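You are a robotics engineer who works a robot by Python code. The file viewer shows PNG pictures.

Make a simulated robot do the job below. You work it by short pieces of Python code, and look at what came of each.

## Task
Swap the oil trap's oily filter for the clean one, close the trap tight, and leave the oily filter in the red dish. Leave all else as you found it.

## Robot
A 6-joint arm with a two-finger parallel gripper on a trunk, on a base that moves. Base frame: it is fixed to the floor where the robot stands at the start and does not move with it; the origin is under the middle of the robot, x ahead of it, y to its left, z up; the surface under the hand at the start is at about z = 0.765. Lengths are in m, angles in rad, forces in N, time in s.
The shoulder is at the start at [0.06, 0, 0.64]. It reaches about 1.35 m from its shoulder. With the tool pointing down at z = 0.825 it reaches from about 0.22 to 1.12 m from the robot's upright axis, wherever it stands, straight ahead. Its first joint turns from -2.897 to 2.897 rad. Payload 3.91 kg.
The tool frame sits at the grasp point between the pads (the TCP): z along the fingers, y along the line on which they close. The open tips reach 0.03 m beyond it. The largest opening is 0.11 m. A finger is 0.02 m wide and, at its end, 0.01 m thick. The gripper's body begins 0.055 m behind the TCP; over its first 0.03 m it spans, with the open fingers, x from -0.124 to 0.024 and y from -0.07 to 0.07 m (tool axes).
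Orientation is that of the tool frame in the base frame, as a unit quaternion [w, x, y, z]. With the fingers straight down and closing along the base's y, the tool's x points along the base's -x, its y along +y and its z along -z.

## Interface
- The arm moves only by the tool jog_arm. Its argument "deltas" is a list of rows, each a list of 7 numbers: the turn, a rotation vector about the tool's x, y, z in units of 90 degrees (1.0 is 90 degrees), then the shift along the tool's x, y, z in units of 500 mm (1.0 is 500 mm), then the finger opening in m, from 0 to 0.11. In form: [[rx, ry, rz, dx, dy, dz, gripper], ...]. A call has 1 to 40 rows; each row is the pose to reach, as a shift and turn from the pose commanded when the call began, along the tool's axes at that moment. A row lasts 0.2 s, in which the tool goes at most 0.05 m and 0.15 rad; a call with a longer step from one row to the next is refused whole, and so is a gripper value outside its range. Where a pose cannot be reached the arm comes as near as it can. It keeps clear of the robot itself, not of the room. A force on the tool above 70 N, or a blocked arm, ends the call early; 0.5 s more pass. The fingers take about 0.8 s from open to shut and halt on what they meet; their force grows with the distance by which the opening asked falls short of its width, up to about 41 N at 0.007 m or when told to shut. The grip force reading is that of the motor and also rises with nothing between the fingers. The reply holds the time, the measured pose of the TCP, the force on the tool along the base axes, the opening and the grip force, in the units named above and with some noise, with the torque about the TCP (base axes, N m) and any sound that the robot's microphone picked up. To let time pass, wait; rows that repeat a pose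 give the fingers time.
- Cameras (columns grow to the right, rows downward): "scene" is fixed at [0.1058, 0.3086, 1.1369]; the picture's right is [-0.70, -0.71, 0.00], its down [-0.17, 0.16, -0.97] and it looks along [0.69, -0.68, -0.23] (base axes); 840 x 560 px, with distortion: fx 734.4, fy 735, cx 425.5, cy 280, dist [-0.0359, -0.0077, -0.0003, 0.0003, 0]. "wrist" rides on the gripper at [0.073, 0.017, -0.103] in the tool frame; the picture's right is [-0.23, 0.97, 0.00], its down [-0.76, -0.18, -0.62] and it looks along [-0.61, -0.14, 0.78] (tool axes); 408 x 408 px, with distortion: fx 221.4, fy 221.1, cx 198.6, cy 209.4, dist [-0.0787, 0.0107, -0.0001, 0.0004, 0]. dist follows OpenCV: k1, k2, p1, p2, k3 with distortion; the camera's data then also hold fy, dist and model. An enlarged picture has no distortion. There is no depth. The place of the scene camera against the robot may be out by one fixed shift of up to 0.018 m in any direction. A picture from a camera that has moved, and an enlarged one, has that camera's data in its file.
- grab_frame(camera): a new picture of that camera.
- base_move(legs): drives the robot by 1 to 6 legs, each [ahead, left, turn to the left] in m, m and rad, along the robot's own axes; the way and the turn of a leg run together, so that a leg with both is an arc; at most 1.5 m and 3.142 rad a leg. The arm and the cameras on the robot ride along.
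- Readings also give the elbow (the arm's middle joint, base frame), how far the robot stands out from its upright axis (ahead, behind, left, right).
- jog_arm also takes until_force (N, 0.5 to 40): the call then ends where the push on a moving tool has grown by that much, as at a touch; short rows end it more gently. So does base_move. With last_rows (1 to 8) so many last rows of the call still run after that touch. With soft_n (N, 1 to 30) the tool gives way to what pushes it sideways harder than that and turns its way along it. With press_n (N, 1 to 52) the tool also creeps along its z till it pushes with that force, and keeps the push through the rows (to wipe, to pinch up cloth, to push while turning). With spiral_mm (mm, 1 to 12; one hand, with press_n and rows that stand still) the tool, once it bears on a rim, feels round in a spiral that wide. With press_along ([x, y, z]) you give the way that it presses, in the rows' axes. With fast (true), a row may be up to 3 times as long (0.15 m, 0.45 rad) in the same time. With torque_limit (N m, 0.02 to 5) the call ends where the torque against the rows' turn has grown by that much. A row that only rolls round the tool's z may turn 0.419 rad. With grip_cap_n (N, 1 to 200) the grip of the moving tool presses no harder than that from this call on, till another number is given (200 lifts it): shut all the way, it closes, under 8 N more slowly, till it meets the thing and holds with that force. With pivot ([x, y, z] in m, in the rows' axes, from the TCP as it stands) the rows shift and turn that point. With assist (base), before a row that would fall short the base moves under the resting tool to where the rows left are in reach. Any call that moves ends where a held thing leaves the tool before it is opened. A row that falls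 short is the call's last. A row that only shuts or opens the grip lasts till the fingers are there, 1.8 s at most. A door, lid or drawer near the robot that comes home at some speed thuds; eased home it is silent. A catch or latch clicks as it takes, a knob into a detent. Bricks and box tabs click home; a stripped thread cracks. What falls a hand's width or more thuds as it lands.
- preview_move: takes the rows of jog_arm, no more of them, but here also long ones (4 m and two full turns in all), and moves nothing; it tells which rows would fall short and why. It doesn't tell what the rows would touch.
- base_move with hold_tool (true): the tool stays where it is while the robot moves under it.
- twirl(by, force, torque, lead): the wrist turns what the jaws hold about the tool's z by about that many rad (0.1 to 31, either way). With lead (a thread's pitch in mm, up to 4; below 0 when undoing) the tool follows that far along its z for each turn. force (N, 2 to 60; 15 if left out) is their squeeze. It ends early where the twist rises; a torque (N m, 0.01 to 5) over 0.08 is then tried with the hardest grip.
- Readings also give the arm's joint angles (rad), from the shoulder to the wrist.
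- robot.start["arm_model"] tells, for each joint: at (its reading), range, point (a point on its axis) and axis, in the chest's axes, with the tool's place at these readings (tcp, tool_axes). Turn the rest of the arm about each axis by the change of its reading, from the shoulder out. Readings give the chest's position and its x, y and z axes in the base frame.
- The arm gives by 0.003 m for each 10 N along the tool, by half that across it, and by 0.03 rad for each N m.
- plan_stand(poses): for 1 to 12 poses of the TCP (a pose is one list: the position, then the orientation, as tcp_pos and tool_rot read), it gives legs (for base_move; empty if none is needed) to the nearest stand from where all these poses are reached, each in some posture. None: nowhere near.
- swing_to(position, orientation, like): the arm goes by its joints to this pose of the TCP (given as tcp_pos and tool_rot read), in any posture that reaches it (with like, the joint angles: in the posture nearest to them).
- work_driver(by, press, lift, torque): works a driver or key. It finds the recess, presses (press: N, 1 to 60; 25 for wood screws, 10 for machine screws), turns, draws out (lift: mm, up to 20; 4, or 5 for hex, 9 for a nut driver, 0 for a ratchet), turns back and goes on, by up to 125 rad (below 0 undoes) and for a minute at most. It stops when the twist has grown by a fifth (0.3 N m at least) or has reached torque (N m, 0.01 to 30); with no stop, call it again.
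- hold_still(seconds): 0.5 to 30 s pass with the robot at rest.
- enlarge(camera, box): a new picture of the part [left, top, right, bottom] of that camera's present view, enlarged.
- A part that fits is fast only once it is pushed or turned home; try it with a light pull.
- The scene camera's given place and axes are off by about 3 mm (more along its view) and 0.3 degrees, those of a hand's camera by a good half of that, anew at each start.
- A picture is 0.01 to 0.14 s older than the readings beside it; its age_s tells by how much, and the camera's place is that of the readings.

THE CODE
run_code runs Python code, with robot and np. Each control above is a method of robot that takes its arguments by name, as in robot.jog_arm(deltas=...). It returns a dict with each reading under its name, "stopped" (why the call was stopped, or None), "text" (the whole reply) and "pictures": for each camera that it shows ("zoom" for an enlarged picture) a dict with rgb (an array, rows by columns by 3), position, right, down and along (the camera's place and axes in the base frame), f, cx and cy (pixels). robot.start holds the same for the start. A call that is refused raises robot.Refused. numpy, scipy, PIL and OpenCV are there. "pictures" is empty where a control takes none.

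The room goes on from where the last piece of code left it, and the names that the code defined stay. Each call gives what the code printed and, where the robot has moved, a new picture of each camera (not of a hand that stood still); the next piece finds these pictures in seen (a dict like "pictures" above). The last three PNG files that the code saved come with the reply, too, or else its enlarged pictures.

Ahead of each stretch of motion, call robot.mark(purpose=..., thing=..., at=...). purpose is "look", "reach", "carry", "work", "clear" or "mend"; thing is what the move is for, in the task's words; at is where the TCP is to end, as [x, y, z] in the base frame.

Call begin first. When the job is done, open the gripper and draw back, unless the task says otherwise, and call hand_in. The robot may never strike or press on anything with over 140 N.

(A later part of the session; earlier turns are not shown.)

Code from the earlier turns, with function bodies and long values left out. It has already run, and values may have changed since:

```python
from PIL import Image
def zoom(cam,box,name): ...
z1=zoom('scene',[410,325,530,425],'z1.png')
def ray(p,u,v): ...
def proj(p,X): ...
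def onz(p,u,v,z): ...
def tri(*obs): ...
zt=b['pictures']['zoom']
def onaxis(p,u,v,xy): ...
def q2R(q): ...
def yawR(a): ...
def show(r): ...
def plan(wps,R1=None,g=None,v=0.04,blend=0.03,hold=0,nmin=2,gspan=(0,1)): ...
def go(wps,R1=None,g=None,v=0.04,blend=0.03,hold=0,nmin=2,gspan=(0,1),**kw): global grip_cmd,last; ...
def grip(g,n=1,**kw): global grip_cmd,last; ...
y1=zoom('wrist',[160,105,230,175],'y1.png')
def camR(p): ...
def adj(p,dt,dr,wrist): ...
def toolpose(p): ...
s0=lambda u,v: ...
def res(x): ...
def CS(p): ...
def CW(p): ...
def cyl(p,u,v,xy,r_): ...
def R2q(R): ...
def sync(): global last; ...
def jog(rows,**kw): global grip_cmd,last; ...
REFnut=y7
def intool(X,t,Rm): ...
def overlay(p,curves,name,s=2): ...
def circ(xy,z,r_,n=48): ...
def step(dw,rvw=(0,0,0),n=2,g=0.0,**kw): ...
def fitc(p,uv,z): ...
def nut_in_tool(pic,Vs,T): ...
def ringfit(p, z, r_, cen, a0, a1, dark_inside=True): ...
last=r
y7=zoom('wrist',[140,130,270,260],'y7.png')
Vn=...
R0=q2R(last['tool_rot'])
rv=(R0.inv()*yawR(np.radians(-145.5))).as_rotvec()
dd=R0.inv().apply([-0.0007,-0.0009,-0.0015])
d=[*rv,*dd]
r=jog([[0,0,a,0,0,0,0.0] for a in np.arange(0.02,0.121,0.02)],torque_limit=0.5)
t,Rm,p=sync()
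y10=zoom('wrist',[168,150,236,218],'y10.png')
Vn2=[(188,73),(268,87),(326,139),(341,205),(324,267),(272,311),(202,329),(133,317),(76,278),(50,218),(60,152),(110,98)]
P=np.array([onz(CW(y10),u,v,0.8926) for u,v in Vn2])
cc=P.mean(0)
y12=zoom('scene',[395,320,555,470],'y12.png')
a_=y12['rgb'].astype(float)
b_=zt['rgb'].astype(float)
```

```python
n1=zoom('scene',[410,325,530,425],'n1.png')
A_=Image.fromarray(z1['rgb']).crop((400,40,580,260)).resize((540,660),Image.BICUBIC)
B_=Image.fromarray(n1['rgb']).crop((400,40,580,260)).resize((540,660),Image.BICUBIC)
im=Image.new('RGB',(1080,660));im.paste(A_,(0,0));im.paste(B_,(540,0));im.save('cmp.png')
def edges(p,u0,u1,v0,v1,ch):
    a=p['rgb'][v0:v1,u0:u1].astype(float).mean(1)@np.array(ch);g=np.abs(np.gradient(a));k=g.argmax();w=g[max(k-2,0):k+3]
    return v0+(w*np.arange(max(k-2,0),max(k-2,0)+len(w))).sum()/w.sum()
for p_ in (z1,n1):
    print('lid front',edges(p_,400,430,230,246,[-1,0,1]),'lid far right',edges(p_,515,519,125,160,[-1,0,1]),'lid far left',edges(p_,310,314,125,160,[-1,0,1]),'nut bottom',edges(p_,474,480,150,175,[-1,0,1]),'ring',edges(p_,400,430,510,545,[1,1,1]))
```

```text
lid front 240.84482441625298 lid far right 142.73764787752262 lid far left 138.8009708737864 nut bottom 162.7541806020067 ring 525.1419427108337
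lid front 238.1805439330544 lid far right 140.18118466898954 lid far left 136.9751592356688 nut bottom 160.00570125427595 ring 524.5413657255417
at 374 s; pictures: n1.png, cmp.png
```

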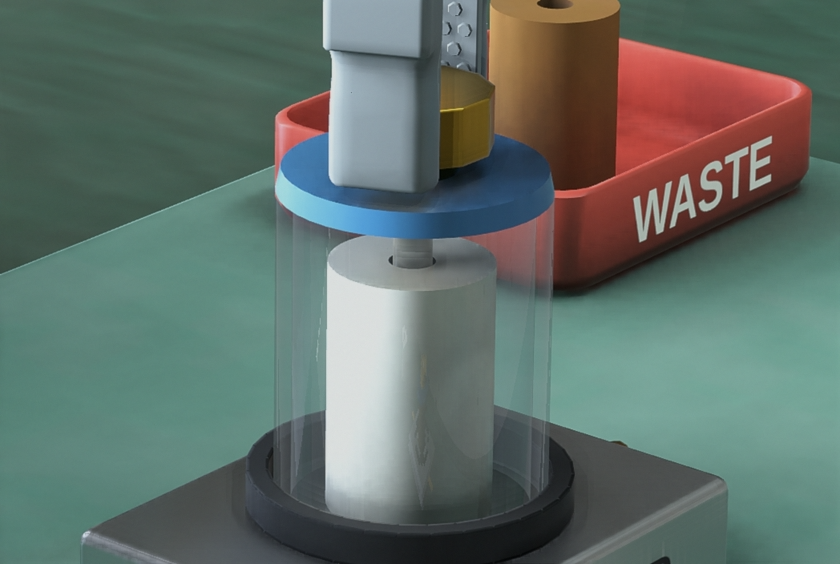

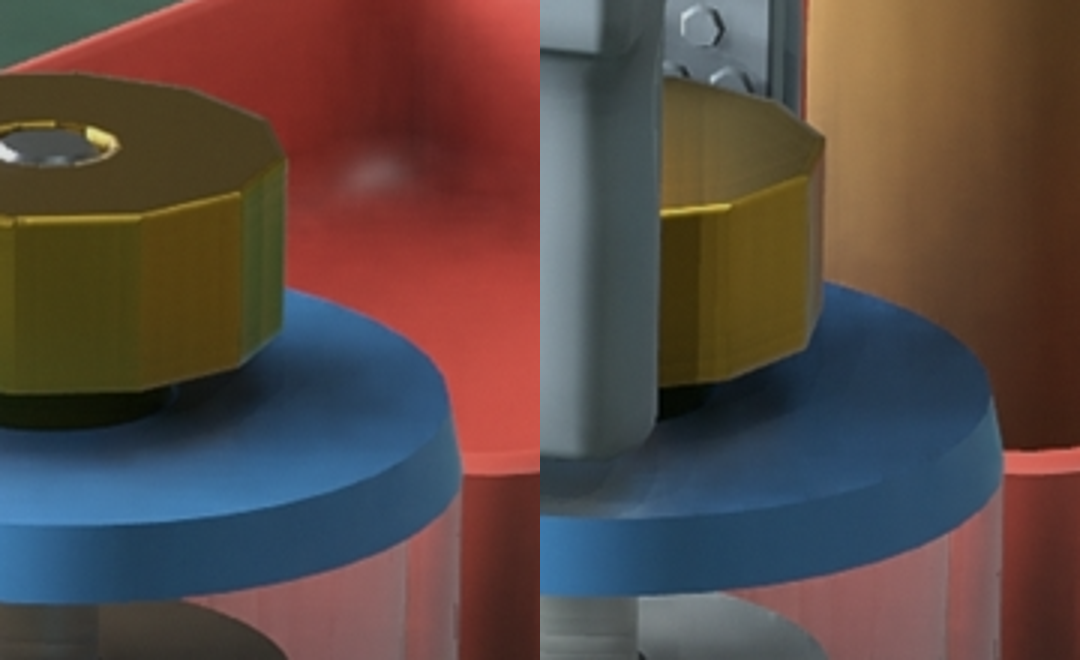

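```python
n2=zoom('wrist',[140,130,270,260],'n2.png')
def crop(p,cu,cv,h,s=540): return Image.fromarray(p['rgb']).resize((s,s),Image.BICUBIC,box=(cu-h,cv-h,cu+h,cv+h))
im=Image.new('RGB',(1620,540));im.paste(crop(REFnut,189,173,35),(0,0));im.paste(crop(n2,186,169,35),(540,0));im.paste(crop(y10,196,209,35*y10['f']/n2['f']),(1080,0));im.save('cmp.png')
im=Image.new('RGB',(1080,540));im.paste(crop(y1,197,274,50),(0,0));im.paste(crop(y10,196,209,68),(540,0));im.save('cmp2.png')
```

```text
at 374 s; pictures: n2.png, cmp.png, cmp2.png
```

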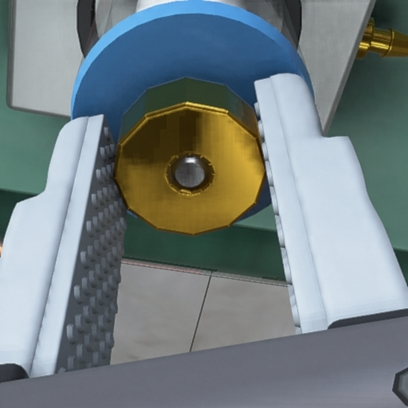

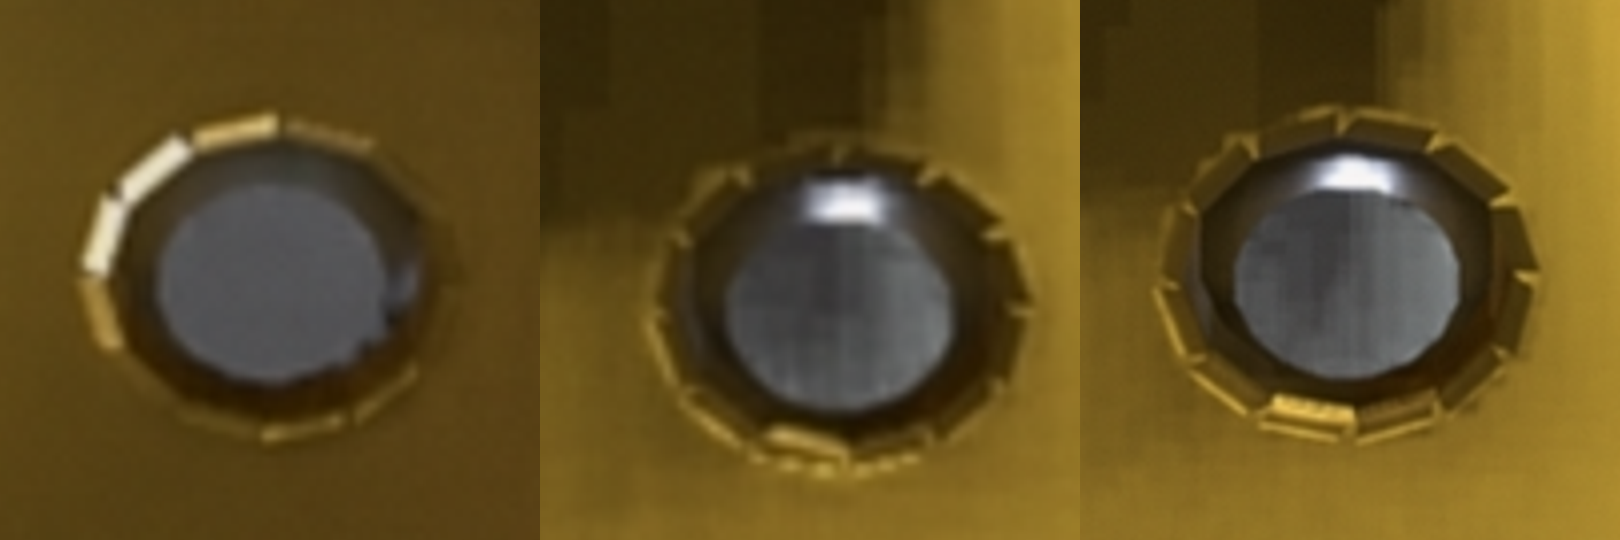

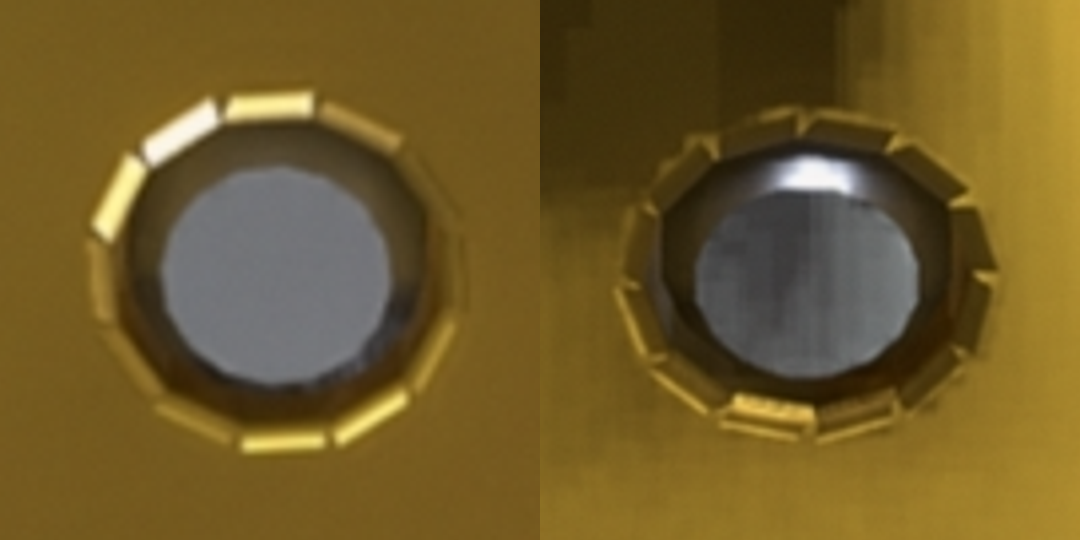

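```python
robot.mark(purpose='clear',thing="oil trap's nut",at=[0.62,-0.29,1.05])
r=grip(0.05)
r=go([[0.63,-0.278,0.97],[0.62,-0.29,1.05]],R1=q2R(last['tool_rot']),g=0.11,v=0.035,gspan=(0.25,0.9))
f1=zoom('scene',[395,305,555,470],'f1.png')
f2=zoom('scene',[410,325,530,425],'f2.png')
```

```text
t 374.1 pos [0.6302, -0.2784, 0.91] rot [-0.004, 0.971, 0.238, 0.0] F [0.1, 0.1, 0.3] T [0.0, -0.02, -0.01] w 0.0498 gf 0.0 stopped None
t 376.0 pos [0.6184, -0.2873, 1.0509] rot [-0.001, 0.971, 0.238, 0.002] F [-0.4, 0.6, 0.2] T [0.01, 0.0, 0.0] w 0.1097 gf 0.1 stopped None
at 376 s; pictures: scene, wrist, f1.png, f2.png
```

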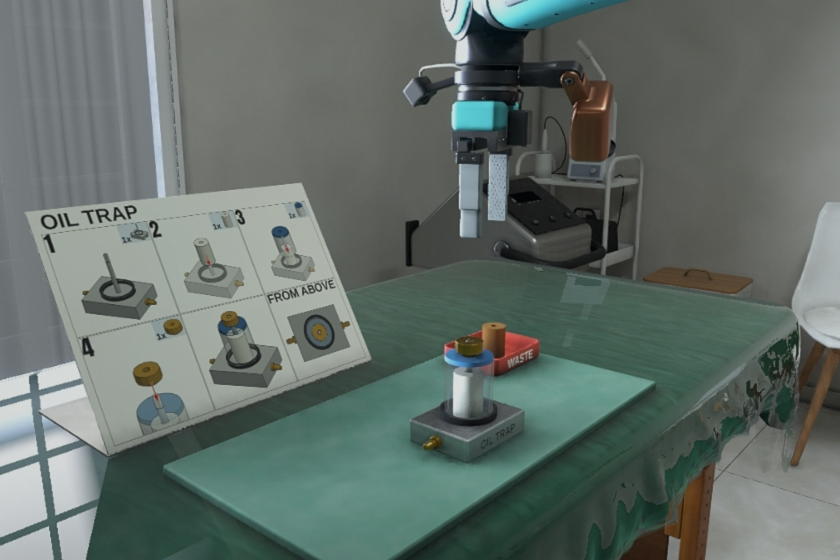

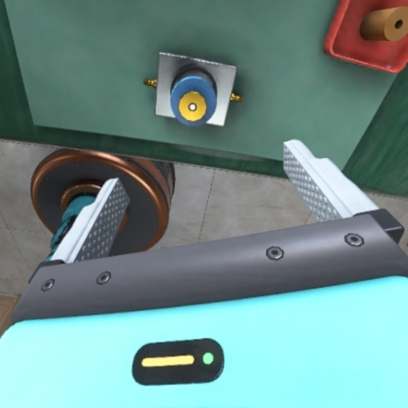

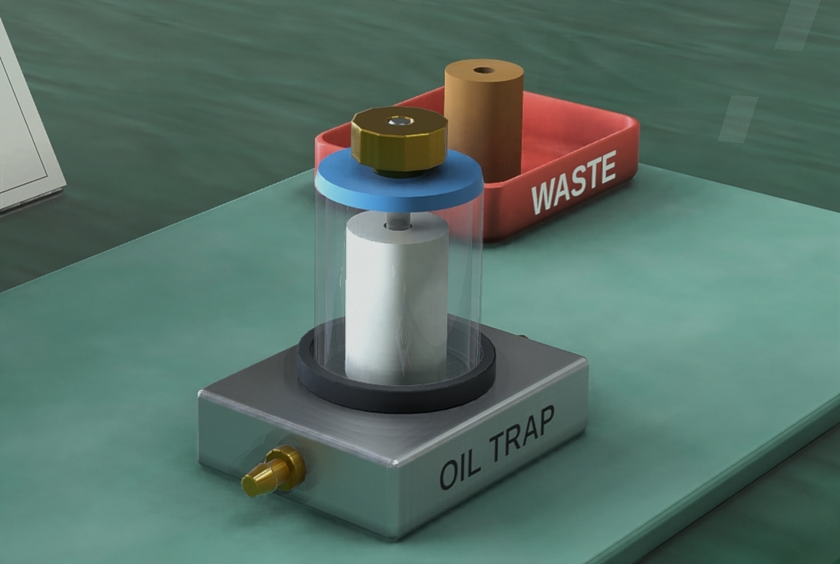

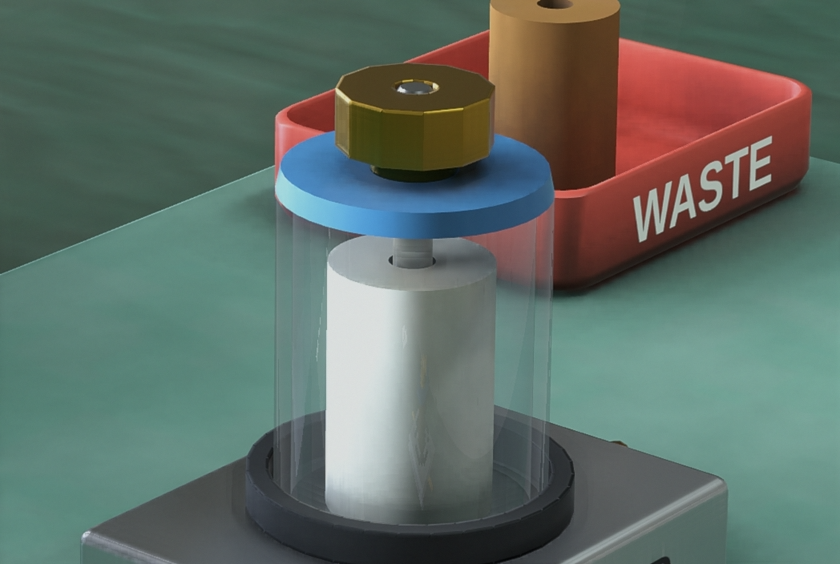

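Request:
hand_in()

```text
Handed in.
```

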